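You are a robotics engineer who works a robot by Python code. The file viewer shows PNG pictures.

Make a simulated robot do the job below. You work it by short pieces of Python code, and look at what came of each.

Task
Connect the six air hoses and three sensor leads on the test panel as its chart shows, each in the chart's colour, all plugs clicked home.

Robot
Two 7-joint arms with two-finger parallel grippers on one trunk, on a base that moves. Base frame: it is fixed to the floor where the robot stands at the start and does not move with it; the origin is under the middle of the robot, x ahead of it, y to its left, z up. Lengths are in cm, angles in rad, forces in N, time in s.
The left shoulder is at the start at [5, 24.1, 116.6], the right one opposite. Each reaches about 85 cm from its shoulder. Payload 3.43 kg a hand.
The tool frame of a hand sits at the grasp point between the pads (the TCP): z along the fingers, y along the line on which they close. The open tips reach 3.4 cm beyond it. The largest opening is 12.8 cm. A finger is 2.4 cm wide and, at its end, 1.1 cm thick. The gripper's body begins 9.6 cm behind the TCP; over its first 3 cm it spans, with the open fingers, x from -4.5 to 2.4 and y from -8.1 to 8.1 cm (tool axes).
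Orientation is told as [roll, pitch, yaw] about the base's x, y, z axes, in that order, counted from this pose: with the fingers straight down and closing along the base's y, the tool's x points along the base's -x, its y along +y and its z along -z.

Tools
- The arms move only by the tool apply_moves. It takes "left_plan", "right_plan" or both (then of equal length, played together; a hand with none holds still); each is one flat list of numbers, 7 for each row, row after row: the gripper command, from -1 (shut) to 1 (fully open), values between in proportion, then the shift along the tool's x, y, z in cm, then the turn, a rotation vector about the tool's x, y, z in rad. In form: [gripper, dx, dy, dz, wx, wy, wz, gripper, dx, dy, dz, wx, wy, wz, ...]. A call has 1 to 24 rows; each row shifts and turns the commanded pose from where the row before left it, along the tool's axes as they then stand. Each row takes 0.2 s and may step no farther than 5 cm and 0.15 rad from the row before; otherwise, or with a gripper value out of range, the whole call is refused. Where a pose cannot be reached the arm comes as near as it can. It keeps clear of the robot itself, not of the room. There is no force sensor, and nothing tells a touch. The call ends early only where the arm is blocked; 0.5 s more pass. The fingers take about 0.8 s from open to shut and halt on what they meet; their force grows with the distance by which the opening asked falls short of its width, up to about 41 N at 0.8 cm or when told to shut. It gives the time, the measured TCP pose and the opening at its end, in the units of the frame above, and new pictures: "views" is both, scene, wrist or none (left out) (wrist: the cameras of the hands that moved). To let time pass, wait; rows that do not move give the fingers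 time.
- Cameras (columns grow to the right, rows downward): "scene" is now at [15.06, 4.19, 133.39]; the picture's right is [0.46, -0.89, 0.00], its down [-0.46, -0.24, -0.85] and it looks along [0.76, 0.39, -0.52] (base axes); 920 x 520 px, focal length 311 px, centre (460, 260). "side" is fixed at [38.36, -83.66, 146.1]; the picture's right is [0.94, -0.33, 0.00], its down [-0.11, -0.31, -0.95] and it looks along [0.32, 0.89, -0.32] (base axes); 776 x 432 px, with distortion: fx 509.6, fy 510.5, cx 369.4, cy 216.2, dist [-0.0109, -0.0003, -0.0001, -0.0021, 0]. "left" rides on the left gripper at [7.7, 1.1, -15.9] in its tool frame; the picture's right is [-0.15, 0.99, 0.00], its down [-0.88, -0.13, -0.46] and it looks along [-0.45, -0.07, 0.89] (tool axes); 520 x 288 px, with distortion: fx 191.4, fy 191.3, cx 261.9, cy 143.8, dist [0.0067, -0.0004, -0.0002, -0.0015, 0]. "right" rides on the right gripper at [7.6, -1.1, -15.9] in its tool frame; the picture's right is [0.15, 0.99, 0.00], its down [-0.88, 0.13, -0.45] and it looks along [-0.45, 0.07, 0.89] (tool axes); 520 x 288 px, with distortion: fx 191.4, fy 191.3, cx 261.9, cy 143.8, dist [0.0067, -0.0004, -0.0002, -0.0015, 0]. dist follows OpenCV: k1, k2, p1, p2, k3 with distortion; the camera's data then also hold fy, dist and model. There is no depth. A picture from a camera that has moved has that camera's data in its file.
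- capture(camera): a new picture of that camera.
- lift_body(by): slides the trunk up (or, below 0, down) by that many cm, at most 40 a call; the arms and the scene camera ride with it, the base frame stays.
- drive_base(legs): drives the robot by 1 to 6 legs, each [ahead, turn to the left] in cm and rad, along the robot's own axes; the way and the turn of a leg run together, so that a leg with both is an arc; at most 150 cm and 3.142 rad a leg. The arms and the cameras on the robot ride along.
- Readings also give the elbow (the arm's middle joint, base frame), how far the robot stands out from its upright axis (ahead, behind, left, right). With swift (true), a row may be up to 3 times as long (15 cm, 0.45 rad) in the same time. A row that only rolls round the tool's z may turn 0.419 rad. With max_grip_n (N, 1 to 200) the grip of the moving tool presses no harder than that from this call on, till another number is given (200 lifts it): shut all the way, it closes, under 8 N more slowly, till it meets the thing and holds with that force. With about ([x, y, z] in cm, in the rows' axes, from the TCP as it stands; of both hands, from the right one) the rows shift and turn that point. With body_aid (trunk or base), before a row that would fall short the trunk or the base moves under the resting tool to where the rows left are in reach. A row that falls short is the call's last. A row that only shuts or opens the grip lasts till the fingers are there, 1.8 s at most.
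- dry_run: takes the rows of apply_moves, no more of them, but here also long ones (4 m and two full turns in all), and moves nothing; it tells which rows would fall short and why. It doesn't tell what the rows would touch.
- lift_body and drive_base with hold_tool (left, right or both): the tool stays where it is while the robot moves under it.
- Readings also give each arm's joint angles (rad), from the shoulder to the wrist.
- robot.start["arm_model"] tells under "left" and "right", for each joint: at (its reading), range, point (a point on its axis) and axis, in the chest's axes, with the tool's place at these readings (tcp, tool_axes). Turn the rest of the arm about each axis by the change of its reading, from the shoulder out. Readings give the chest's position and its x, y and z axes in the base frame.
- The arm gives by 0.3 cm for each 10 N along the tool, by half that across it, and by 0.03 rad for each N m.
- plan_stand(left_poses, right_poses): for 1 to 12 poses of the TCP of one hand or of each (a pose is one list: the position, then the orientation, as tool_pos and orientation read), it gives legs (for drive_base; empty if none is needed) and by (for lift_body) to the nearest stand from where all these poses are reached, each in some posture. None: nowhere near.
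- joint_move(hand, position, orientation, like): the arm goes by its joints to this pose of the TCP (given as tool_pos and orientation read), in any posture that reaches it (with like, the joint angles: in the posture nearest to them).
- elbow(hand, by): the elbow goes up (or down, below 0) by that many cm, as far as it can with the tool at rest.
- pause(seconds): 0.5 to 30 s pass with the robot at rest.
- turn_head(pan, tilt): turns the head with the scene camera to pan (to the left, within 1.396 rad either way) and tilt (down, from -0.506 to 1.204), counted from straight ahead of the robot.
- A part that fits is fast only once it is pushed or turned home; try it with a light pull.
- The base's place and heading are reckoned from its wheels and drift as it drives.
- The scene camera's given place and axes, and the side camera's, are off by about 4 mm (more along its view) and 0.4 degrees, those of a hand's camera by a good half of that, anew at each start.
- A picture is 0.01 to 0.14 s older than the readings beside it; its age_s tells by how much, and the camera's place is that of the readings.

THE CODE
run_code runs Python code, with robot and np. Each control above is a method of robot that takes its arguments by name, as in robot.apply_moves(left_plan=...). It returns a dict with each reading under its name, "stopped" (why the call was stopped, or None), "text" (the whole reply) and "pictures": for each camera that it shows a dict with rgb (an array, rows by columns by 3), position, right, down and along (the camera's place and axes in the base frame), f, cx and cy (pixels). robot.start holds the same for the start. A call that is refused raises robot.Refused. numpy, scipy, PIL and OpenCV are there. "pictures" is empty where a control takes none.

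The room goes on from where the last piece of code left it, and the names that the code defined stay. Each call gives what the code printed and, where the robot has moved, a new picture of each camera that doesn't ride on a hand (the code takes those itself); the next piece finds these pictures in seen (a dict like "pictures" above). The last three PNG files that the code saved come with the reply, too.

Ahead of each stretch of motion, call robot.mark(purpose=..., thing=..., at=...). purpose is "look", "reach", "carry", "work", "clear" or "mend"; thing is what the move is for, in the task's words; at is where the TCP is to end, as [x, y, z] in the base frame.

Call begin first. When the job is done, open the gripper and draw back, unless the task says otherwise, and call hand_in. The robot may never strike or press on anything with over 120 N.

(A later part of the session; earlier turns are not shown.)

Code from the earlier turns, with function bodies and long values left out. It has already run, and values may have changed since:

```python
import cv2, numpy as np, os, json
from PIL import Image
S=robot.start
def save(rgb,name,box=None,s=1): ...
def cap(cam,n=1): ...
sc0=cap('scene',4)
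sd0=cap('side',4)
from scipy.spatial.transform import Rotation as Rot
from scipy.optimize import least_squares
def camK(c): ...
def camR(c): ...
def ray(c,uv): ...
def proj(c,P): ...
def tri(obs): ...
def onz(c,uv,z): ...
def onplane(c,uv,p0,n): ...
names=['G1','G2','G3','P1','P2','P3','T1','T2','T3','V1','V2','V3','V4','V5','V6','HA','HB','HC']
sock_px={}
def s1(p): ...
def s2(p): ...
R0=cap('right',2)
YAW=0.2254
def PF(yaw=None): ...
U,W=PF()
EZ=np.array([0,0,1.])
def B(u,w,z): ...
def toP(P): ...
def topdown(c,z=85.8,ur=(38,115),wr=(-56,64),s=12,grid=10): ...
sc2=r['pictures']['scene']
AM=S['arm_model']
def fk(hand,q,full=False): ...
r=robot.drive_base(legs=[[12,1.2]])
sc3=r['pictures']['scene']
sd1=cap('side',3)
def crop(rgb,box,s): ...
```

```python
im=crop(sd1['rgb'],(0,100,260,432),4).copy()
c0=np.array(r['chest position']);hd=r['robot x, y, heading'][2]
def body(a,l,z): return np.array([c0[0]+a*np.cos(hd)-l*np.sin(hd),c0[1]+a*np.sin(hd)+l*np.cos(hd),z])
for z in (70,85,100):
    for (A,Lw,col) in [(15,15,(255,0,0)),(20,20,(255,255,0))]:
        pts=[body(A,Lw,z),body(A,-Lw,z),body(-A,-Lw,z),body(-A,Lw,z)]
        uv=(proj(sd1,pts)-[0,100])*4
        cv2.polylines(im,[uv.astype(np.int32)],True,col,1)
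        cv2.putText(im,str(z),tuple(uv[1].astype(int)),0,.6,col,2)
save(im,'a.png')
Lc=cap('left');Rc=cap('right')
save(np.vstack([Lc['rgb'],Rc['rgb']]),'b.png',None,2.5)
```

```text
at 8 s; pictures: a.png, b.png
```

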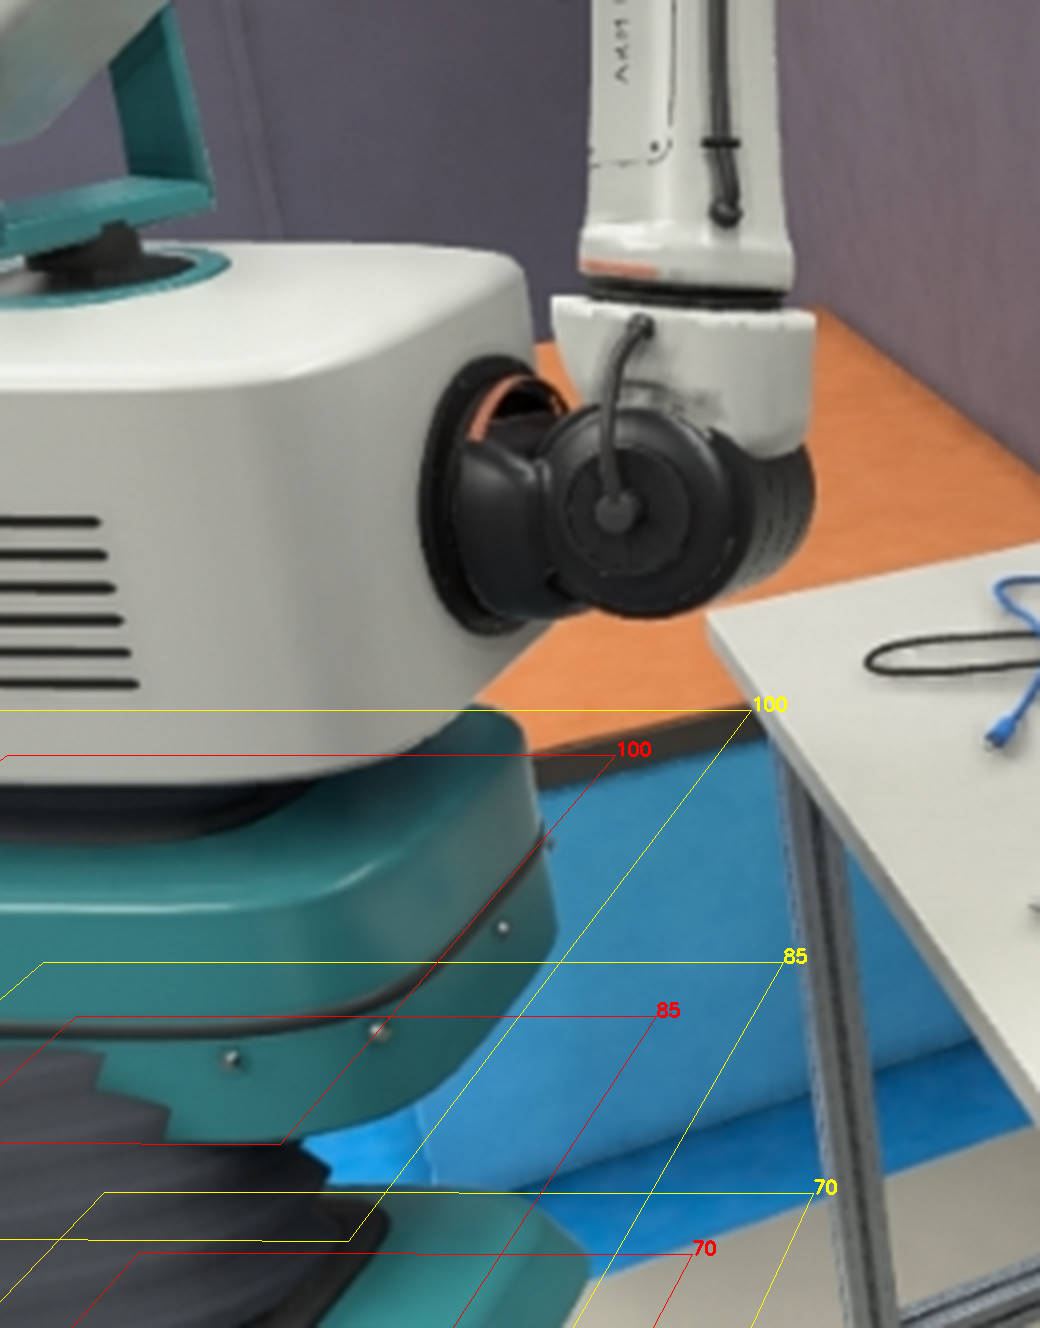

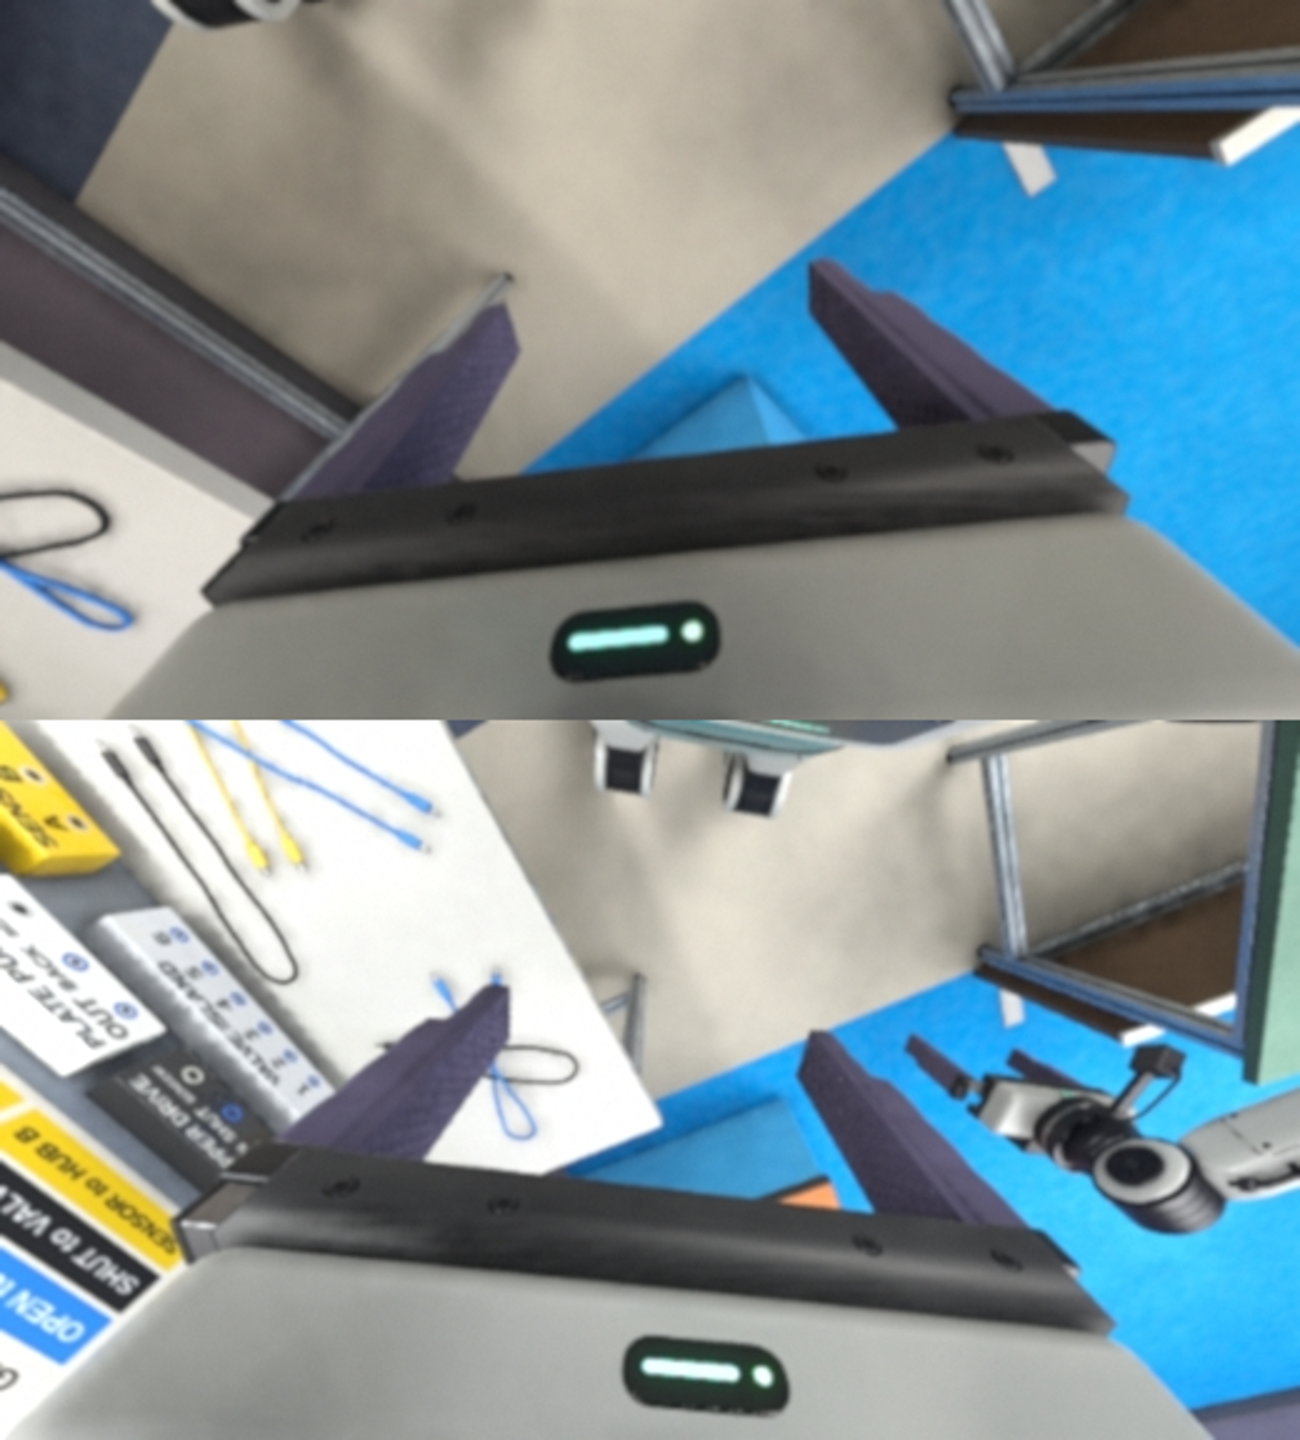

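```python
c=toP(np.array(r['chest position']));h=r['robot x, y, heading'][2]-YAW
tgt=np.array([25.3,1.5]);hT=0.25
d=tgt-c[:2];ch=np.arctan2(d[1],d[0]);h0=2*ch-hT;turn=hT-h0
Larc=np.linalg.norm(d)*(turn/2)/np.sin(turn/2)
print(c,h,h0-h,Larc,turn)
hw=hT+YAW
end=B(tgt[0],tgt[1],0)+np.array([41.4*np.cos(hw)-37.4*np.sin(hw),41.4*np.sin(hw)+37.4*np.cos(hw),100])
robot.mark(purpose='reach',thing='test panel',at=end.round(1).tolist())
robot.turn_head(pan=-0.2,tilt=0.68)
r=robot.drive_base(legs=[[0,float(h0-h)],[float(Larc),float(turn)]])
print(r['text']); print(toP(np.array(r['chest position'])))
sc4=r['pictures']['scene']
save(sc4['rgb'],'a.png',None,2)
```

```text
[ 10.65   4.11 116.66] 1.0076 -1.6107282385443007 15.343628418575024 0.8531282385443006
time_s: 17.1
left_tool_pos: [44.12, 58.88, 100.01]
left_orientation: [0.0, -0.002, 0.473]
left_width: 12.82
left_joint angles: [-0.51, 2.136, 0.431, 1.874, 2.005, -1.299, 0.506]
left_elbow: [15.05, 57.9, 130.9]
right_tool_pos: [53.11, 16.57, 137.39]
right_orientation: [0.003, -0.001, 0.47]
right_width: 12.8
right_joint angles: [2.899, 0.079, -2.101, 1.058, -0.276, 2.009, -2.238]
right_elbow: [47.15, -9.19, 146.62]
trunk travel left (down, up): [-33.8, 6.3]
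robot x, y, heading: [24.12, 6.9, 0.474]
stands out: [46.0, 28.0, 57.1, 32.3]
chest position: [24.27, 6.81, 116.68]
chest axes: [[0.891, 0.4541, 0.0002], [-0.4541, 0.891, 0.0003], [0.0, -0.0004, 1.0]]
head pan, tilt: [-0.201, 0.681]
[ 25.18   1.21 116.68]
at 17 s; pictures: scene, side, a.png
```

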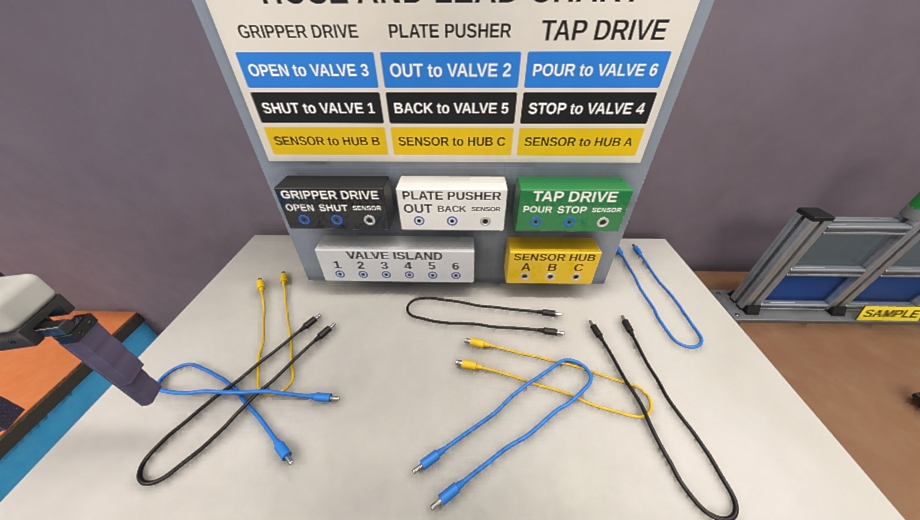

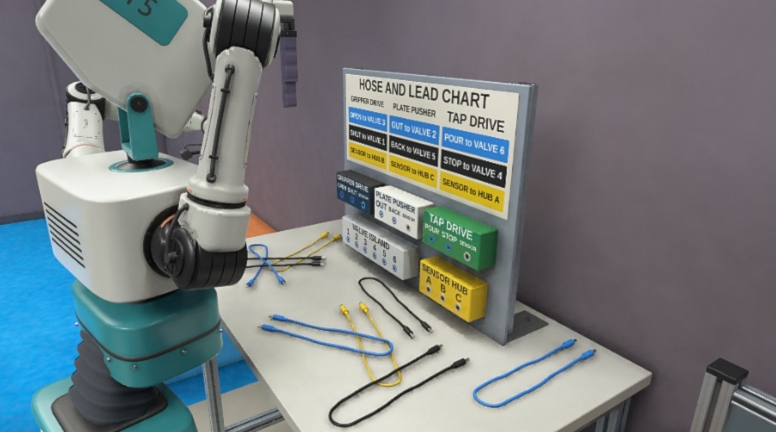

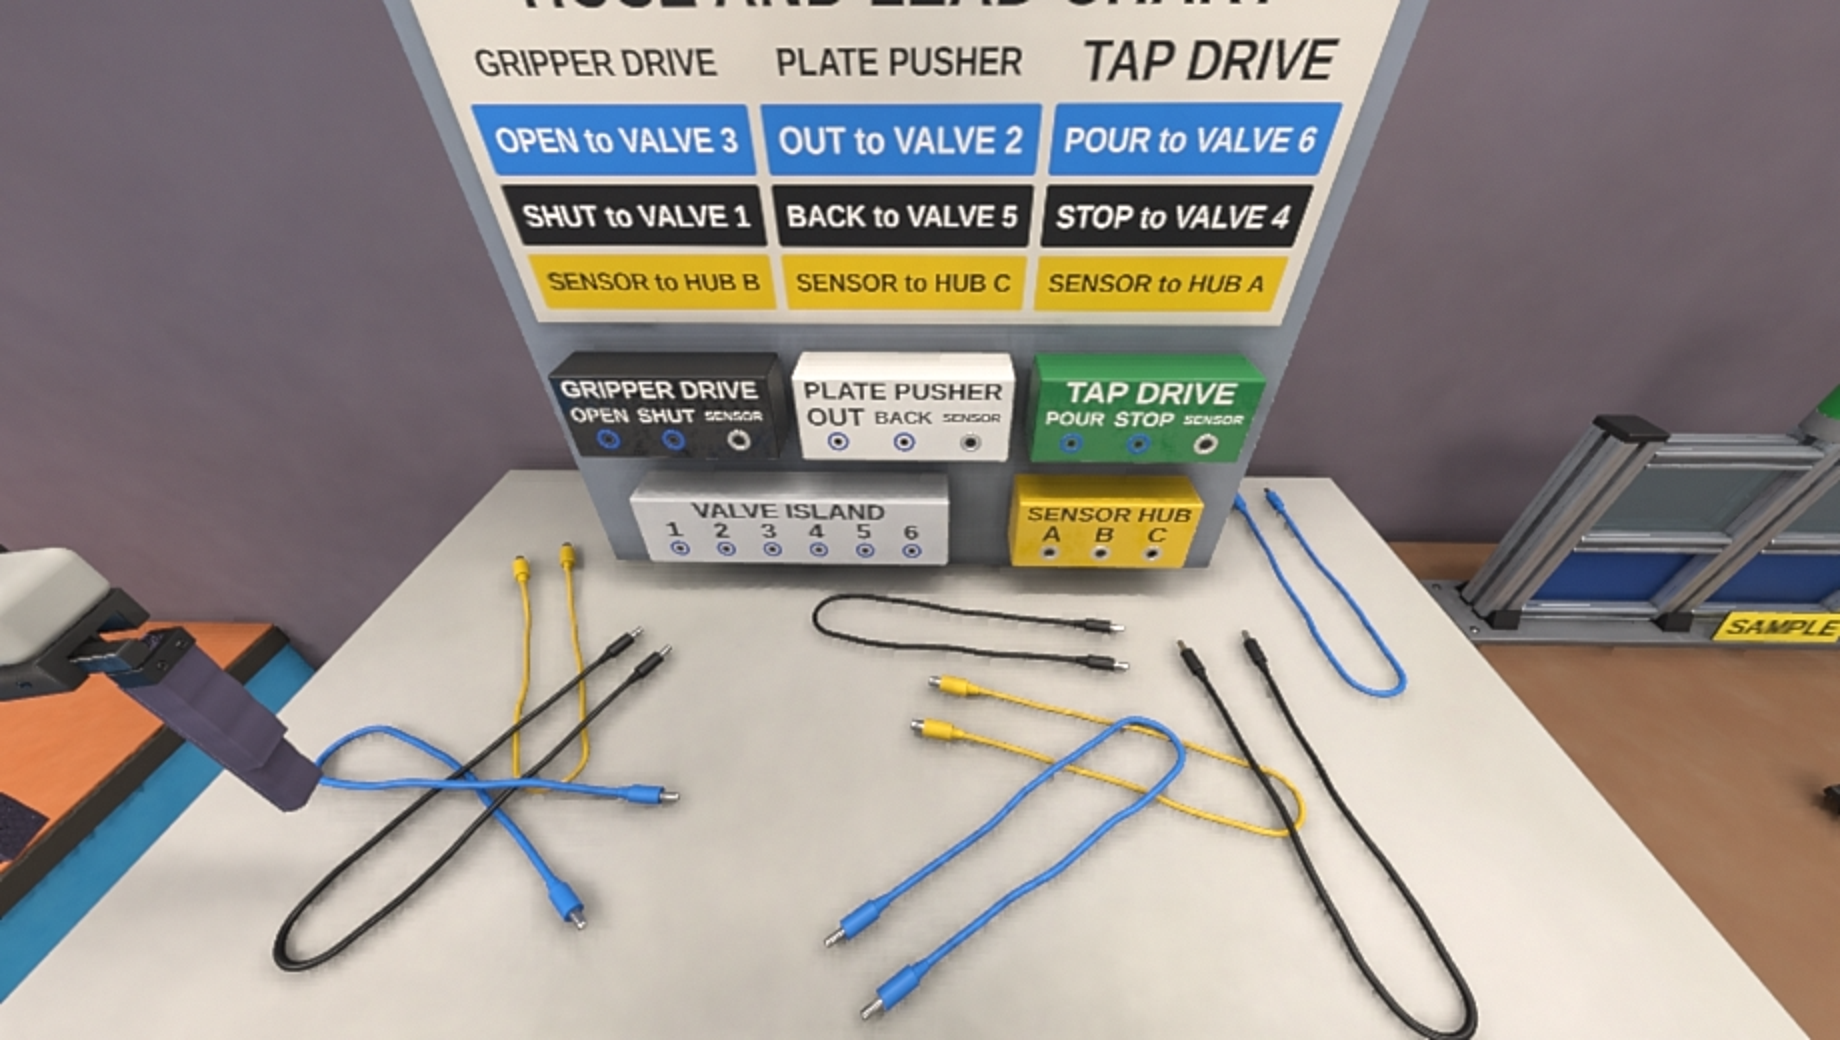

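```python
sc4=cap('scene',3)
SW=dict(zip(names,[31.4,25.65,19.9,11.3,5.55,-0.2,-8.8,-14.55,-20.3,28,23.4,18.8,14.2,9.6,5,-8.6,-13.6,-18.6]))
SZ={n:(104.2 if n[0] in 'GPT' else 91.75) for n in names}
UF=86.5
def warp(c,o,ex,ey,xr,yr,s):
    xs=np.arange(xr[0],xr[1],1/s)+.5/s; ys=np.arange(yr[0],yr[1],1/s)+.5/s
    xx,yy=np.meshgrid(xs,ys)
    P=o+xx[...,None]*ex+yy[...,None]*ey
    uv=proj(c,P.reshape(-1,3)).reshape(len(ys),len(xs),2).astype(np.float32)-.5
    return cv2.remap(c['rgb'],uv[...,0],uv[...,1],cv2.INTER_CUBIC)
ims=[warp(c,B(UF,0,0),-W,-EZ,(-37,27),(-112,-87),24) for c in (sc4,sc0,sd1)]
save(np.vstack(ims),'a.png')
save(crop(sc4['rgb'],(380,180,640,290),7),'b.png')
```

```text
at 17 s; pictures: a.png, b.png
```

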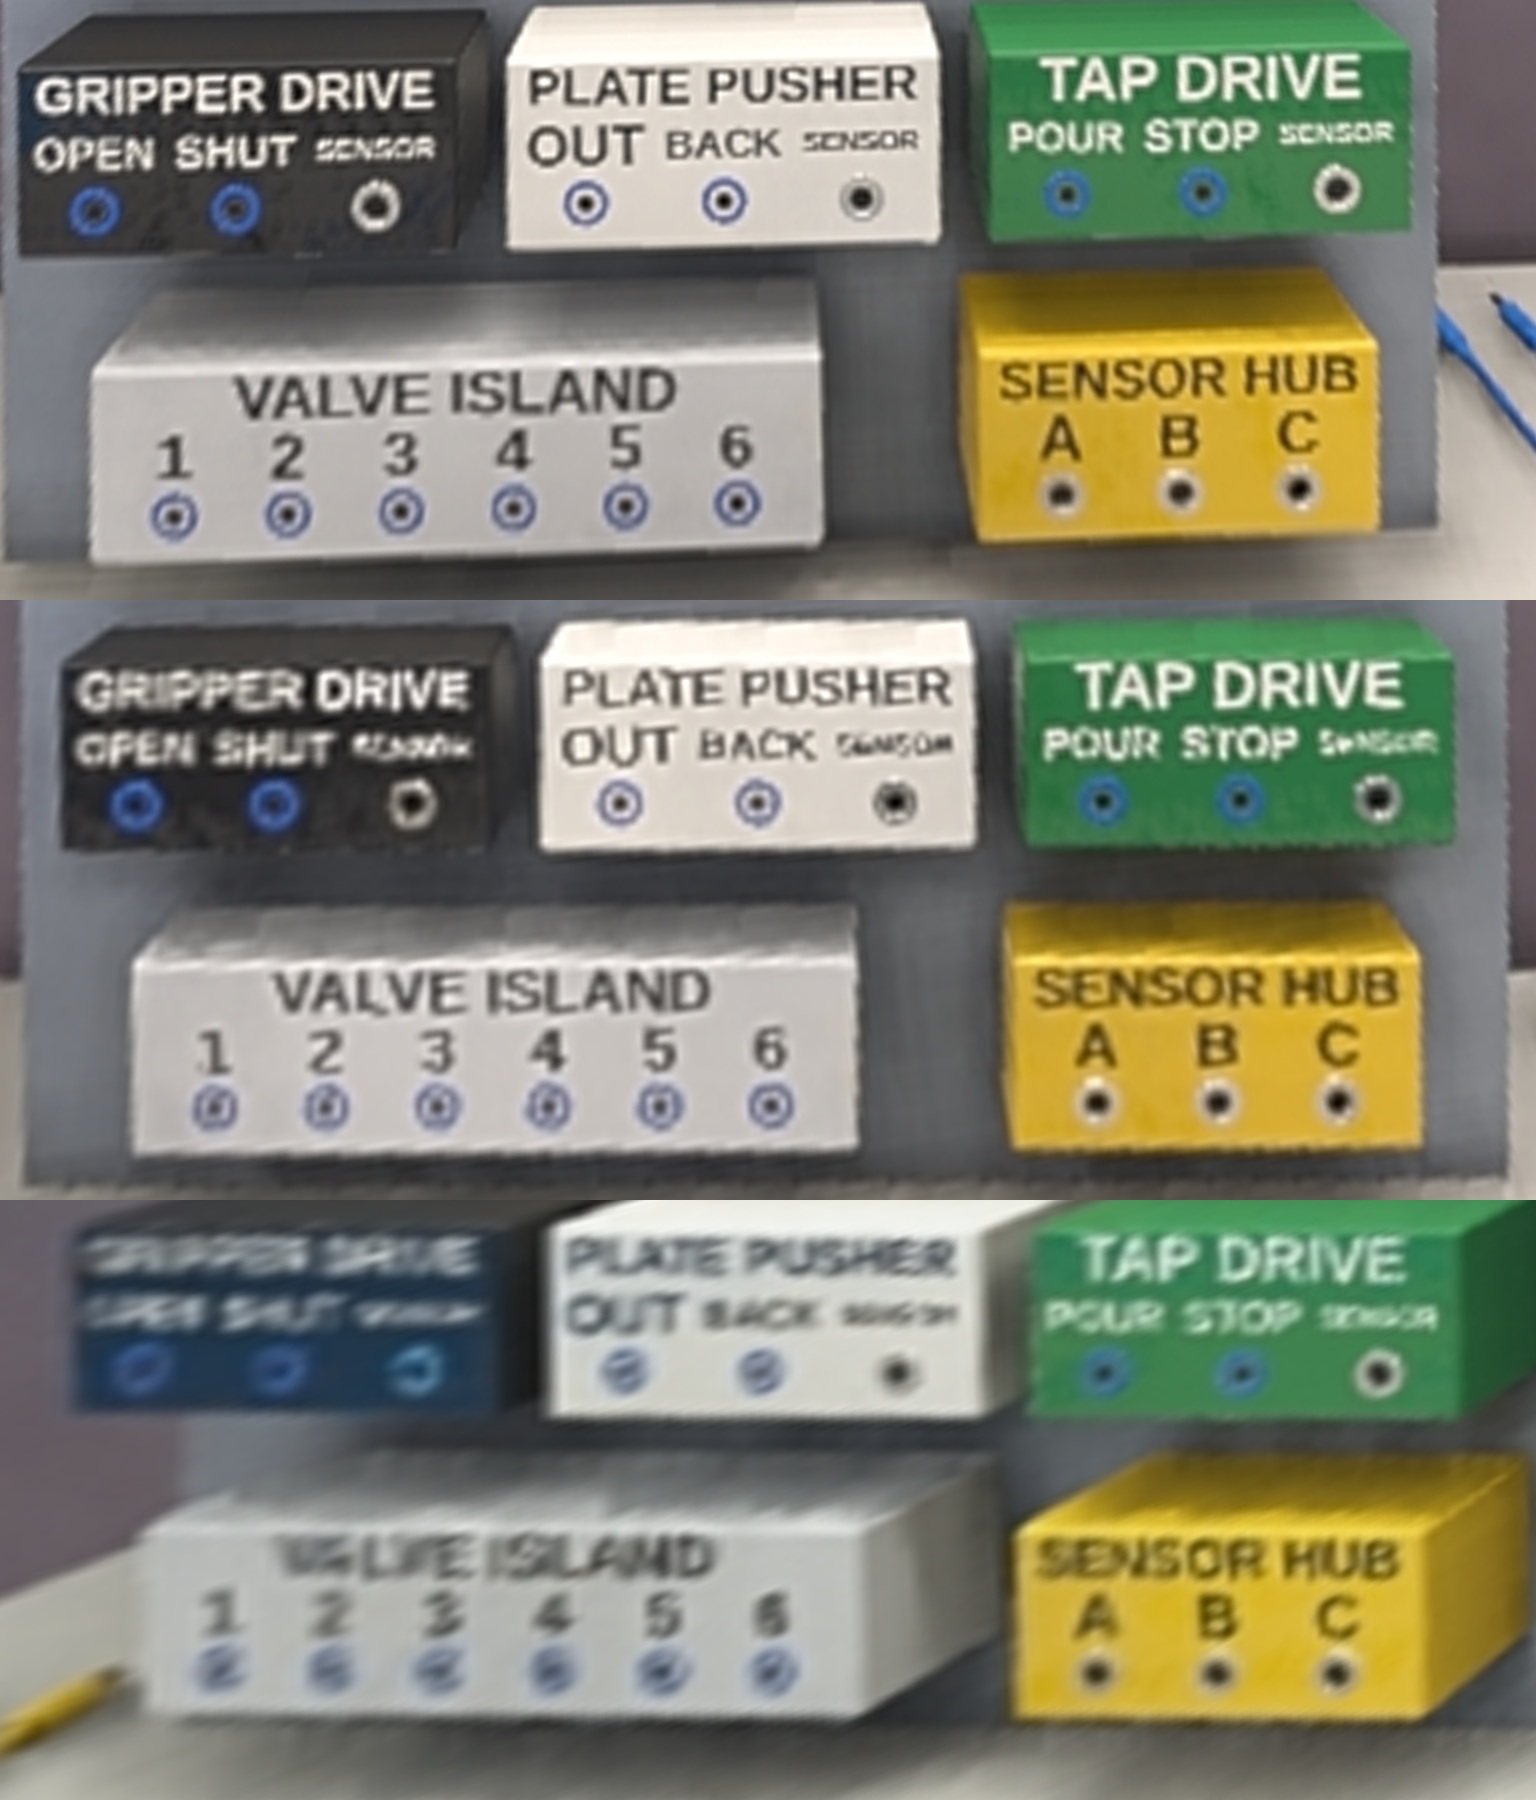

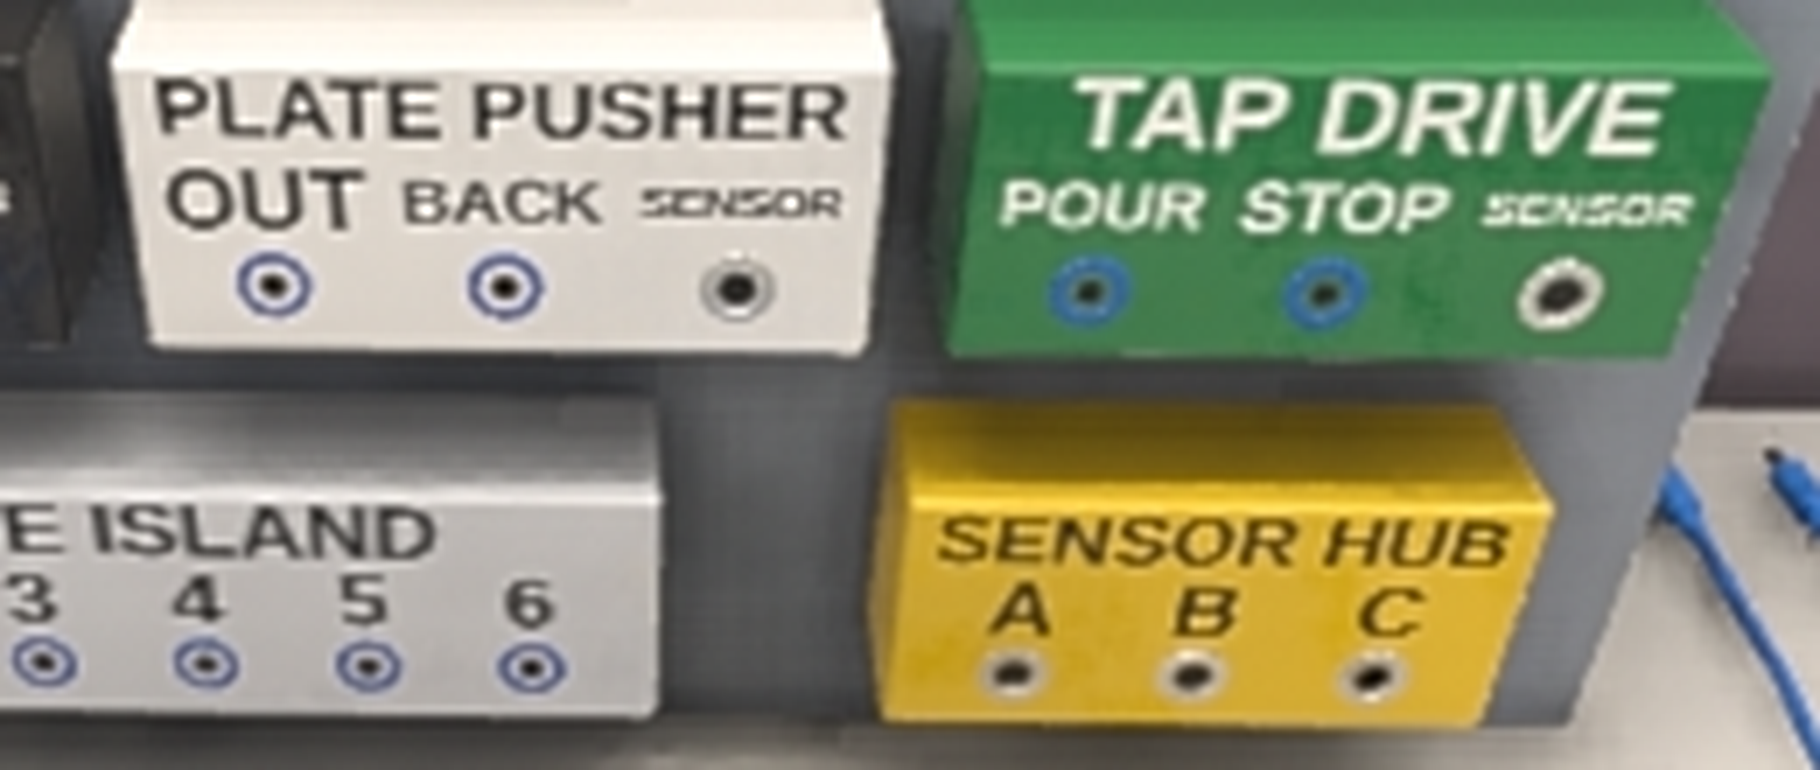

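```python
from scipy.optimize import minimize
from scipy.ndimage import map_coordinates
def refine_sock(c,P0,Wv=None,R=1.15,search=0.5,ret=False):
    Wv=W if Wv is None else Wv
    s=20;h=R+search+.3
    im=warp(c,P0,-Wv,-EZ,(-h,h),(-h,h),s).astype(np.float32)
    rr=np.linspace(0.08,R,14);aa=np.linspace(0,2*np.pi,32,endpoint=False)
    ox=rr[:,None]*np.cos(aa);oy=rr[:,None]*np.sin(aa)
    def cost(d):
        X=((d[0]+ox+h)*s-.5);Y=((d[1]+oy+h)*s-.5)
        v=np.stack([map_coordinates(im[...,k],[Y,X],order=1,mode='nearest') for k in range(3)],-1)
        return v.var(1).sum(-1).mean()/(v.reshape(-1,3).var(0).sum()+1)
    g=np.arange(-search,search+.01,.125)
    d0=min([(a,b) for a in g for b in g],key=cost)
    o=minimize(cost,d0,method='Nelder-Mead',options=dict(xatol=.003,fatol=1e-4,initial_simplex=np.array([d0,np.add(d0,[.06,0]),np.add(d0,[0,.06])])))
    P=P0-Wv*o.x[0]-EZ*o.x[1]
    return proj(c,P),o.fun,o.x
px4=dict(zip(names,[(608,439),(674,440),(739,440),(838,441),(904,441),(970,442),(1071,443),(1138,443),(1206,444),(680,548),(726,549),(772,549),(818,550),(865,550),(912,551),(1050,553),(1101,553),(1152,554)]))
px2={'G1':(1450,436),'G2':(1516,460),'G3':(1592,488),'P1':(1729,537),'V1':(1428,552),'V2':(1475,575),'V3':(1528,600),'V4':(1586,629),'V5':(1652,662),'V6':(1726,698)}
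def det_from_px(c,px,div=1):
    out={}
    for n,p in px.items():
        P0=onplane(c,np.array(p)/div,B(UF,0,0),U)
        uv,f,d=refine_sock(c,P0,search=.25);out[n]=uv
    return out
D4=det_from_px(sc4,px4,2);D2=det_from_px(sc2,px2,2)
D0=det_from_px(sc0,{n:sock_px[n][0] for n in names});DS=det_from_px(sd1,{n:sock_px[n][1] for n in names})
# views: (camera type, stand id, cam dict, detections)
VIEWS=[('scene',0,sc0,D0),('scene',0,sc2,D2),('side',0,sd1,DS),('scene',1,sc4,D4)]
def corr(c,e):
    R=camR(c);c=dict(c);c['position']=np.array(c['position'])+R@e[:3]
    R=R@Rot.from_rotvec(e[3:]).as_matrix();c['right'],c['down'],c['along']=R.T
    return c
def layout(g):
    # g: upper pitch, box pitch, valve pitch, V centre, hub pitch, H centre, z lower, z upper
    L={}
    for bi,b in enumerate('GPT'):
        for k in range(3): L[b+str(k+1)]=(-(bi-1)*g[1]-(k-1)*g[0],g[7])
    for k in range(6): L['V%d'%(k+1)]=(g[3]-(k-2.5)*g[2],g[6])
    for k,b in enumerate('ABC'): L['H'+b]=(g[5]-(k-1)*g[4],g[6])
    return L
def sockP(pp,L,n):
    u,w=PF(pp[2]);return np.array([pp[0],pp[1],0])+w*L[n][0]+EZ*L[n][1]
CT=['scene','side','left','right']
def bundle(VIEWS,nst,verbose=True,x0=None,extra=None):
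    p0=B(UF,5.5,0)
    if x0 is None: x0=np.r_[[5.75,20.1,4.6,11,5,-19.1,91.75,104.2],np.zeros(24),np.tile([p0[0],p0[1],YAW],nst),np.zeros(6*len(VIEWS))]
    def un(x): return x[:8],x[8:32].reshape(4,6),x[32:32+3*nst].reshape(nst,3),x[32+3*nst:].reshape(-1,6)
    sig=np.array([[.3,.3,.5,.005,.005,.005]]*2+[[.15,.15,.25,.003,.003,.003]]*2)
    def res(x,split=False):
        g,E,PP,EV=un(x);L=layout(g);o=[]
        for (t,st,c,D),ev in zip(VIEWS,EV):
            cc=corr(c,E[CT.index(t)]+ev);ns=list(D)
            o.append((np.atleast_2d(proj(cc,[sockP(PP[st],L,n) for n in ns]))-np.array([D[n] for n in ns])).ravel()/.15)
        if split: return o
        return np.concatenate(o+[(E/sig).ravel(),(EV/[.04,.04,.04,.001,.001,.001]).ravel()])
    o=least_squares(res,x0,loss='soft_l1',x_scale='jac')
    g,E,PP,EV=un(o.x)
    if verbose:
        sd=np.sqrt(np.diag(np.linalg.inv(o.jac.T@o.jac)))
        print('layout',g,'sd',sd[:8]);print('cam err\n',E*[1,1,1,1000,1000,1000]);print('panel',PP.round(4).tolist(),'sd',sd[32:32+3*nst].round(4).tolist())
        print('rms px',[round(float(np.sqrt(np.mean(v**2))*.15),2) for v in res(o.x,True)])
    return g,E,PP,EV
G,E,PP,EV=bundle(VIEWS,2)
```

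```text
layout [  5.71  20.02   4.61  11.01   5.01 -19.04  91.55 104.09] sd [0.03 0.1  0.02 0.06 0.03 0.1  0.4  0.37]
cam err
 [[ 0.18 -0.29  0.04  2.37 -1.44  2.94]
 [-0.02  0.19  0.06 -4.05 -0.76 -2.53]
 [ 0.   -0.   -0.    0.    0.   -0.  ]
 [-0.    0.    0.   -0.   -0.    0.  ]]
panel [[83.0262, 24.5179, 0.2285], [82.8816, 25.8704, 0.2487]] sd [0.4102, 0.2996, 0.0034, 0.323, 0.2483, 0.0035]
rms px [0.06, 0.08, 0.07, 0.06]
at 17 s; pictures: none, as the robot has not moved
```

```python
def set_frame(pp):
    global U,W,ORG,YAW
    YAW=pp[2];U,W=PF(YAW);ORG=np.array([pp[0],pp[1],0])-UF*U-5.5*W
def B(u,w,z): return ORG+U*u+W*w+EZ*z
def toP(P): P=np.asarray(P,float)-ORG; return np.array([P@U,P@W,P[...,2]]).T
set_frame(PP[1])
def fix(t,c): return corr(c,E[CT.index(t)])
def topdown(c,z=85.6,ur=(42,112),wr=(-52,62),s=14,grid=10):
    im=warp(c,B(0,0,z),-W,-U,(-wr[1],-wr[0]),(-ur[1],-ur[0]),s)
    if grid:
        ov=im.copy()
        for u in np.arange(np.ceil(ur[0]/grid)*grid,ur[1],grid):
            y=int((ur[1]-u)*s);cv2.line(ov,(0,y),(im.shape[1],y),(255,0,0),1)
            for q in (im,ov): cv2.putText(q,'%g'%u,(2,y-2),0,.5,(200,0,0),1)
        for w in np.arange(np.ceil(wr[0]/grid)*grid,wr[1],grid):
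            x=int((wr[1]-w)*s);cv2.line(ov,(x,0),(x,im.shape[0]),(255,0,0),1)
            for q in (im,ov): cv2.putText(q,'%g'%w,(x+2,im.shape[0]-4),0,.5,(200,0,0),1)
        im=cv2.addWeighted(im,.8,ov,.2,0)
    return im
save(topdown(fix('scene',sc4)),'a.png')
R00=np.diag([-1.,1,-1])
def o2R(o): return Rot.from_euler('xyz',o).as_matrix()@R00
def R2o(R): return Rot.from_matrix(R@R00).as_euler('xyz')
def gR(ang,th,pitch=0):
    "tool axes for a plug pointing at ang (deg from +u toward +w), fingers tilted th deg from vertical"
    a=np.radians(ang);t=np.radians(th);d=np.cos(a)*U+np.sin(a)*W
    z=np.sin(t)*d-np.cos(t)*EZ;x=-np.cos(t)*d-np.sin(t)*EZ
    return np.array([x,np.cross(z,x),z]).T
ST=dict(r)
def chest():
    return np.array(ST['chest position']),np.array(ST['chest axes']).T
def fkb(h,q):
    c,Rc_=chest();P,T,pts,ax=fk(h,q,True)
    return c+Rc_@P,Rc_@T,c+pts@Rc_.T,ax@Rc_.T
LIM=np.array(AM['left']['range'])
QN=np.array([1.2,0.8,-1.3,1.3,1.5,-1.1,0.0])
def ik(h,P,R,q0,qn=None,it=80,k=0.15):
    q=np.array(q0,float)
    for i in range(it):
        p,T,pts,ax=fkb(h,q)
        e=np.r_[(P-p)/30,Rot.from_matrix(R@T.T).as_rotvec()]
        J=np.vstack([np.cross(ax,p-pts).T/30,ax.T])
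        Ji=J.T@np.linalg.inv(J@J.T+1e-4*np.eye(6))
        dq=Ji@e
        if qn is not None and i<it-10: dq+=(np.eye(7)-Ji@J)@((qn-q)*[1,1,1,0,.5,.2,0])*k
        dq*=min(1,.3/(abs(dq).max()+1e-9))
        q=np.clip(q+dq,LIM[:,0],LIM[:,1])
        if qn is None and np.linalg.norm(e)<1e-4: break
    return q,np.linalg.norm(e)*30
for h in ('left','right'):
    p,T,_,_=fkb(h,ST[h+'_joint angles']);print(h,p-ST[h+'_tool_pos'],R2o(T),ST[h+'_orientation'])
print('chest',toP(chest()[0]),np.arctan2(chest()[1][1,0],chest()[1][0,0])-YAW)
def test(h,u,w,z,ang,th):
    R=gR(ang,th);P=B(u,w,z)-3.4*R[:,2]
    q0=QN.copy()
    q,e=ik(h,P,R,q0,QN)
    pts=fkb(h,q)[2]
    print(h,(u,w,z,ang,th),q,'err %.2f'%e,'elbow',toP(pts[3]).round(0),'margin %.2f'%np.minimum(q-LIM[:,0],LIM[:,1]-q).min())
for a in [('left',85,28,91.5,0,22),('left',85,5,91.5,0,22),('left',85,31,104,0,22),('left',85,5,104,0,22),('right',85,14,91.5,0,22),('right',85,5,91.5,0,22),('right',85,-19,91.5,0,22),('right',85,-20,104,0,22),('right',85,20,104,0,22),
 ('right',103,-39,85.6,0,22),('right',103,-39,85.6,0,30),('left',89,48,85.6,30,22),('left',89,48,85.6,30,30),('left',64,25,85.6,-93,22),('left',57,28,85.6,-125,22),('left',56,7,85.6,125,22),('right',56,7,85.6,125,22),('right',82,-13,85.6,-95,22),('left',82,-13,85.6,-95,22),('right',75,1,85.6,78,22),('right',78,-21,85.6,8,22)]: test(*a)
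```

```text
left [0.07 0.03 0.05] [0.   0.   0.47] [0.0, -0.002, 0.473]
right [ 0.08 -0.04  0.12] [ 0.   -0.    0.47] [0.003, -0.001, 0.47]
chest [ 25.     1.45 116.68] 0.22263644191522897
left (85, 28, 91.5, 0, 22) [ 1.43  0.46 -1.34  1.34  1.18 -1.39  0.64] err 0.00 elbow [ 50.  44. 113.] margin 0.62
left (85, 5, 91.5, 0, 22) [ 1.48 -0.1  -1.43  1.07  1.12 -1.43  0.94] err 0.00 elbow [ 55.  28. 114.] margin 0.30
left (85, 31, 104, 0, 22) [ 1.63  0.46 -1.24  1.23  1.3  -1.59  0.51] err 0.00 elbow [ 50.  44. 119.] margin 0.42
left (85, 5, 104, 0, 22) [ 1.71 -0.15 -1.33  0.96  1.26 -1.58  0.86] err 0.00 elbow [ 55.  26. 121.] margin 0.26
right (85, 14, 91.5, 0, 22) [ 1.48  0.08 -1.44  1.18  1.07 -1.56  1.3 ] err 0.00 elbow [ 65. -14. 114.] margin 0.45
right (85, 5, 91.5, 0, 22) [ 1.44  0.37 -1.4   1.5   1.07 -1.59  1.31] err 0.00 elbow [ 66. -24. 113.] margin 0.41
right (85, -19, 91.5, 0, 22) [ 1.32  1.06 -1.25  1.86  1.16 -1.48  0.99] err 0.00 elbow [ 57. -43. 113.] margin 0.53
right (85, -20, 104, 0, 22) [ 1.52  1.02 -1.11  1.78  1.31 -1.76  0.89] err 0.00 elbow [ 58. -42. 117.] margin 0.25
right (85, 20, 104, 0, 22) [ 1.74 -0.21 -1.37  0.74  1.2  -1.65  1.13] err 0.00 elbow [ 62.  -6. 122.] margin 0.19
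right (103, -39, 85.6, 0, 22) [ 1.4   0.69 -1.3   0.36  1.42 -1.12 -0.14] err 0.00 elbow [ 63. -33. 113.] margin 0.32
right (103, -39, 85.6, 0, 30) [ 1.29  0.92 -1.29  0.8   1.36 -0.97  0.1 ] err 0.00 elbow [ 60. -40. 112.] margin 0.77
left (89, 48, 85.6, 30, 22) [ 1.41  0.42 -1.39  0.72  1.16 -1.21  0.64] err 0.00 elbow [ 50.  43. 112.] margin 0.68
left (89, 48, 85.6, 30, 30) [ 1.35  0.54 -1.41  1.    1.   -1.14  0.84] err 0.00 elbow [ 48.  46. 111.] margin 0.87
left (64, 25, 85.6, -93, 22) [ 1.21  0.85 -1.29  1.78  1.66 -1.4  -0.97] err 0.00 elbow [ 40.  52. 109.] margin 0.60
left (57, 28, 85.6, -125, 22) [ 1.2   0.92 -1.29  1.84  1.74 -1.59 -1.51] err 0.00 elbow [ 38.  53. 110.] margin 0.42
left (56, 7, 85.6, 125, 22) [ 1.14 -0.13 -1.35  1.57  1.25 -2.01  3.  ] err 18.91 elbow [ 53.  27. 104.] margin 0.00
right (56, 7, 85.6, 125, 22) [ 1.2   0.61 -1.38  2.11  1.48 -1.37 -0.51] err 0.00 elbow [ 63. -31. 107.] margin 0.41
right (82, -13, 85.6, -95, 22) [ 1.37  0.48 -1.43  1.28  1.2  -1.9   2.63] err 0.00 elbow [ 65. -27. 111.] margin 0.10
left (82, -13, 85.6, -95, 22) [ 1.39 -0.33 -1.33  0.33  1.54 -1.34 -1.07] err 20.30 elbow [ 55.  21. 112.] margin 0.07
right (75, 1, 85.6, 78, 22) [ 1.22  0.8  -1.32  1.84  1.39 -1.25 -0.14] err 0.00 elbow [ 61. -37. 109.] margin 0.67
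right (78, -21, 85.6, 8, 22) [ 1.17  1.29 -1.33  2.12  1.09 -1.27  0.96] err 0.00 elbow [ 51. -47. 113.] margin 0.40
at 17 s; pictures: a.png
```

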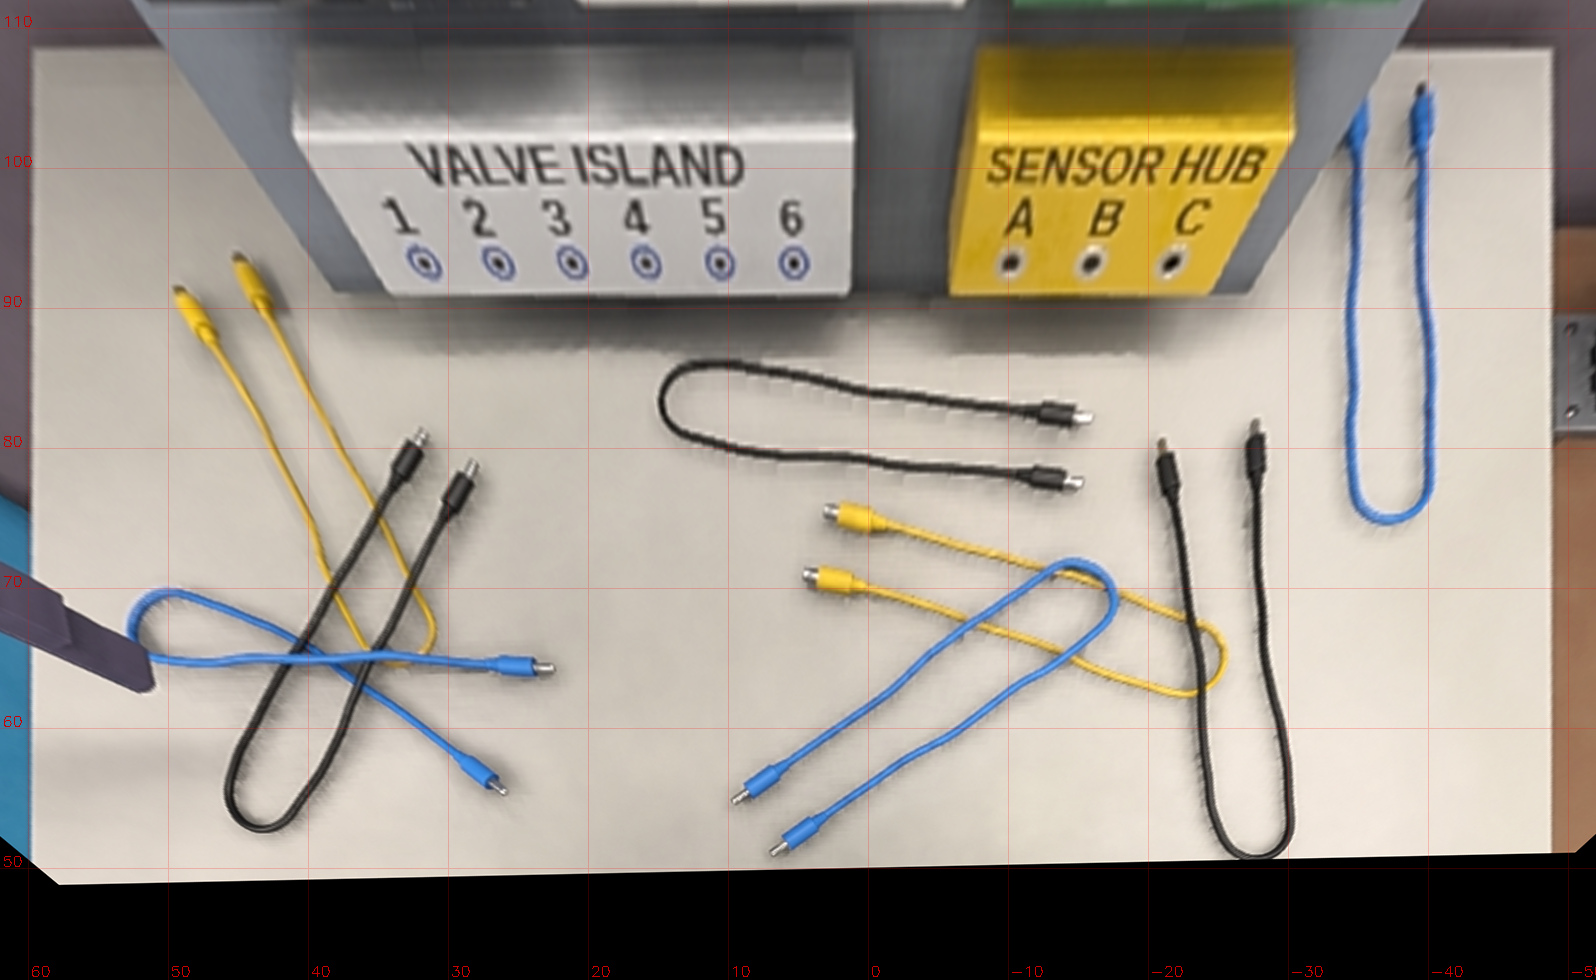

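```python
def boxpts(x,y,z,n=(2,5,3)):
    return np.array([[a,b,c] for a in np.linspace(*x,n[0]) for b in np.linspace(*y,n[1]) for c in np.linspace(*z,n[2])])
def handpts(h,opening=4):
    cy=1.1 if h=='left' else -1.1
    o=opening/2
    return np.vstack([boxpts((-1.2,1.2),(-o-1.1,o+1.1),(0,3.4),(2,2,2)),boxpts((-1.2,1.2),(-o-1.8,o+1.8),(-9.6,0),(2,2,4)),boxpts((-4.5,2.4),(-7.5,7.5),(-15,-9.6),(3,9,3)),
      boxpts((7,11.5),(cy-2.5,cy+2.5),(-20,-14.5),(2,2,2)),np.array([[4.8*np.cos(a),4.8*np.sin(a),z] for a in np.arange(8)*np.pi/4 for z in (-16,-20,-24,-28)])])
OBS=[((91,96),(-27.3,38.3),(80,141)),((86.5,92),(-23.6,34.6),(102,110.5)),((86.5,92),(1.3,31.8),(89.5,97.7)),((86.5,92),(-22,-5),(89.5,97.7)),((109.5,200),(-300,300),(0,300))]
def clear(Pp):
    d=np.full(len(Pp),1e3)
    for b in OBS:
        b=np.array(b);q=np.maximum(b[:,0]-Pp,Pp-b[:,1]);d=np.minimum(d,np.linalg.norm(np.maximum(q,0),axis=1)+np.minimum(q.max(1),0))
    return d
def handclear(h,P,R,opening=4): return clear(toP(P+handpts(h,opening)@R.T)).min()
def camat(h,P,R):
    c0=S['pictures'][h];P0=np.array(S[h+'_tool_pos']);R0_=o2R(S[h+'_orientation'])
    c=dict(c0);c['position']=P+R@R0_.T@(c0['position']-P0);c['right'],c['down'],c['along']=(R@R0_.T@camR(c0)).T
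    return c
strip=np.array([B(u,w,85.5) for u in np.arange(95,108.1,2) for w in np.arange(-16,33,4)])
def visfrac(c):
    X=(strip-c['position'])@camR(c);ok=X[:,2]>1
    uv=X[:,:2]/X[:,2:]*191+[262,144]
    ok&=(uv[:,0]>5)&(uv[:,0]<515)&(uv[:,1]>5)&(uv[:,1]<180+(uv[:,0]-262)*.1)&~((abs(uv[:,0]-262)<45)&(uv[:,1]>115))
    cp=toP(c['position']);sp=toP(strip);t=(-26-cp[1])/(sp[:,1]-cp[1]);ok&=(cp[0]+t*(sp[:,0]-cp[0]))>95
    return ok.mean()
sh=chest()[0]+chest()[1]@[5,-24.1,0]
res=[]
for wz in (117,123,129):
  for ww in (-36,-39,-42,-45):
    s=toP(sh);wu=s[0]+np.sqrt(60.0**2-(ww-s[1])**2-(wz-s[2])**2);Wr=B(wu,ww,wz)
    for ang in range(0,181,15):
      for th in range(-10,61,10):
        for roll in range(-40,41,10):
            R=gR(ang,th)@Rot.from_rotvec([np.radians(roll),0,0]).as_matrix();P=Wr+23.6*R[:,2]
            cl=handclear('right',P,R)
            if cl>2.5: res.append((visfrac(camat('right',P,R)),cl,wu,ww,wz,ang,th,roll))
res.sort(reverse=True)
for a in res[:8]: print(np.array(a))
print()
for a in [a for a in res if a[5]<=60][:6]: print(np.array(a))
print()
for a in [a for a in res if a[5]<=105][:6]: print(np.array(a))
```

```text
[  1.     6.64  88.77 -45.   129.   150.    10.    10.  ]
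[  1.     5.84  88.77 -45.   129.   165.   -10.    20.  ]
[  1.     5.66  88.77 -45.   129.   165.     0.    20.  ]
[  1.     5.66  89.8  -45.   123.   165.     0.    20.  ]
[  1.     5.63  89.8  -45.   123.   165.   -10.    20.  ]
[  1.     5.2   88.77 -45.   129.   150.     0.    20.  ]
[  1.     4.56  88.77 -45.   129.   150.    10.    20.  ]
[  1.     4.37  89.8  -45.   123.   150.    10.    20.  ]

[  0.62   2.63  89.8  -45.   123.    60.    50.    10.  ]
[  0.53   3.84  89.8  -45.   123.    60.    40.    10.  ]
[  0.51   3.8   90.17 -45.   117.    60.    40.    10.  ]
[  0.48   2.71  88.77 -45.   129.    60.    50.    10.  ]
[  0.41   3.84  88.77 -45.   129.    60.    40.    10.  ]
[  0.38   3.6   90.17 -45.   117.    45.    40.     0.  ]

[  0.79   2.58  90.17 -45.   117.    75.    50.    20.  ]
[  0.78   2.74  88.77 -45.   129.    90.    40.    30.  ]
[  0.78   2.58  90.02 -42.   129.   105.    30.    40.  ]
[  0.76   2.69  89.8  -45.   123.    75.    50.    20.  ]
[  0.75   3.35  89.8  -45.   123.    90.    40.    30.  ]
[  0.7    3.68  89.8  -45.   123.    75.    40.    20.  ]
at 17 s; pictures: none, as the robot has not moved
```

```python
Rl=gR(150,10)@Rot.from_rotvec([np.radians(10),0,0]).as_matrix()
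Pl=B(89.3,-45,125)+23.6*Rl[:,2]
print(toP(Pl),handclear('right',Pl,Rl,12.8),handclear('right',Pl,Rl,4),visfrac(camat('right',Pl,Rl)),toP(camat('right',Pl,Rl)['position']))
Pm=Pl-U*15+EZ*2
q0=QN.copy();q0[6]=-1.5
qm,e=ik('right',Pm,Rl,q0,QN);ql,e2=ik('right',Pl,Rl,qm,QN);print(qm,e,ql,e2)
qc=np.array(ST['right_joint angles'])
for t in np.linspace(0,1,11):
    p,T,pts,_=fkb('right',qc+(qm-qc)*t);print(toP(p),T[:,2],'%.1f'%handclear('right',p,T,12.8),toP(pts[3]))
```

```text
[ 87.85 -39.43 102.11] 4.483426132192811 6.4089305335955995 0.967032967032967 [ 95.89 -45.86 116.39]
[ 1.42  1.48 -1.07  1.52  1.8  -1.91 -2.27] 3.395777626117484e-14 [ 1.63  0.89 -1.2   0.55  1.47 -1.9  -2.69] 1.2957736161815536e-14
[ 55.43   3.76 137.51] [ 0.  0. -1.] 30.2 [ 43.59 -19.83 146.56]
[ 56.22  11.73 139.32] [-0.33  0.43 -0.84] 26.4 [ 48.43 -23.08 144.7 ]
[ 58.85  15.88 146.71] [-0.53  0.74 -0.41] 23.4 [ 52.6  -26.42 141.82]
[ 66.57  14.22 155.27] [-0.44  0.89  0.1 ] 17.4 [ 55.83 -29.8  138.15]
[ 78.79   7.05 159.47] [-0.08  0.89  0.45] 12.9 [ 57.91 -33.21 133.97]
[ 91.69  -3.52 155.94] [0.39 0.78 0.49] 5.4 [ 58.72 -36.58 129.63]
[100.62 -14.7  145.11] [0.75 0.62 0.23] -2.4 [ 58.24 -39.85 125.48]
[102.54 -24.24 130.52] [ 0.85  0.48 -0.2 ] -2.4 [ 56.55 -42.92 121.86]
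[ 97.12 -31.19 116.76] [ 0.69  0.37 -0.63] -2.1 [ 53.83 -45.7  119.09]
[ 86.26 -35.89 107.42] [ 0.32  0.29 -0.9 ] 1.6 [ 50.33 -48.07 117.4 ]
[ 72.85 -39.43 104.11] [-0.12  0.21 -0.97] 12.7 [ 46.39 -49.93 116.94]
at 17 s; pictures: none, as the robot has not moved
```

```python
out=[]
for wu in (52,60,68):
  for ww in (-42,-50):
    for wz in (128,136):
      for ang,th in ((60,20),(100,15),(150,10),(60,50),(100,50)):
        R=gR(ang,th);P=B(wu,ww,wz)+23.6*R[:,2]
        q0=QN.copy();q0[6]=1-np.radians(ang)
        q,e=ik('right',P,R,q0,QN)
        if e>.05: continue
        p0=fkb('right',qc)[0];dev=0;cl=99
        for t in np.linspace(0,1,15):
            p,T,pts,_=fkb('right',qc+(q-qc)*t);cl=min(cl,handclear('right',p,T,12.8))
            d=P-p0;s=np.clip((p-p0)@d/(d@d),0,1);dev=max(dev,np.linalg.norm(p-p0-s*d))
        out.append((dev,cl,wu,ww,wz,ang,th,*q))
out.sort()
for a in out[:12]: print(np.array(a))
```

```text
[ 34.14  -1.96  60.   -42.   128.    60.    50.     1.56   1.9   -1.17   2.08   2.27  -1.19  -0.63]
[ 34.84   1.71  52.   -42.   128.    60.    50.     1.7    2.15  -1.19   2.28   2.36  -1.27  -0.62]
[ 34.95  -2.28  68.   -42.   128.    60.    50.     1.45   1.65  -1.1    1.82   2.18  -1.2   -0.64]
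[ 35.93  -0.1   60.   -42.   136.    60.    50.     1.65   1.74  -0.95   1.94   2.25  -1.43  -0.43]
[ 36.3    6.14  52.   -42.   136.    60.    50.     1.8    1.94  -0.97   2.13   2.38  -1.49  -0.37]
[ 36.65  -2.3   68.   -42.   136.    60.    50.     1.56   1.51  -0.91   1.69   2.12  -1.46  -0.48]
[ 36.94   5.76  52.   -42.   136.   100.    50.     1.79   1.94  -0.96   2.13   2.82  -1.79  -0.8 ]
[ 37.47  -0.11  52.   -42.   128.   100.    50.     1.67   2.16  -1.18   2.28   2.7   -1.67  -1.13]
[ 37.49  -2.44  60.   -42.   128.    60.    20.     1.51   1.91  -1.13   2.08   1.98  -1.61  -0.58]
[ 37.76  -2.4   60.   -42.   128.   100.    50.     1.55   1.9   -1.16   2.08   2.61  -1.6   -1.15]
[ 37.8   -2.32  52.   -42.   128.    60.    20.     1.63   2.17  -1.15   2.28   2.08  -1.66  -0.62]
[ 38.05   1.04  60.   -42.   136.   100.    50.     1.65   1.74  -0.95   1.94   2.67  -1.76  -0.88]
at 17 s; pictures: none, as the robot has not moved
```

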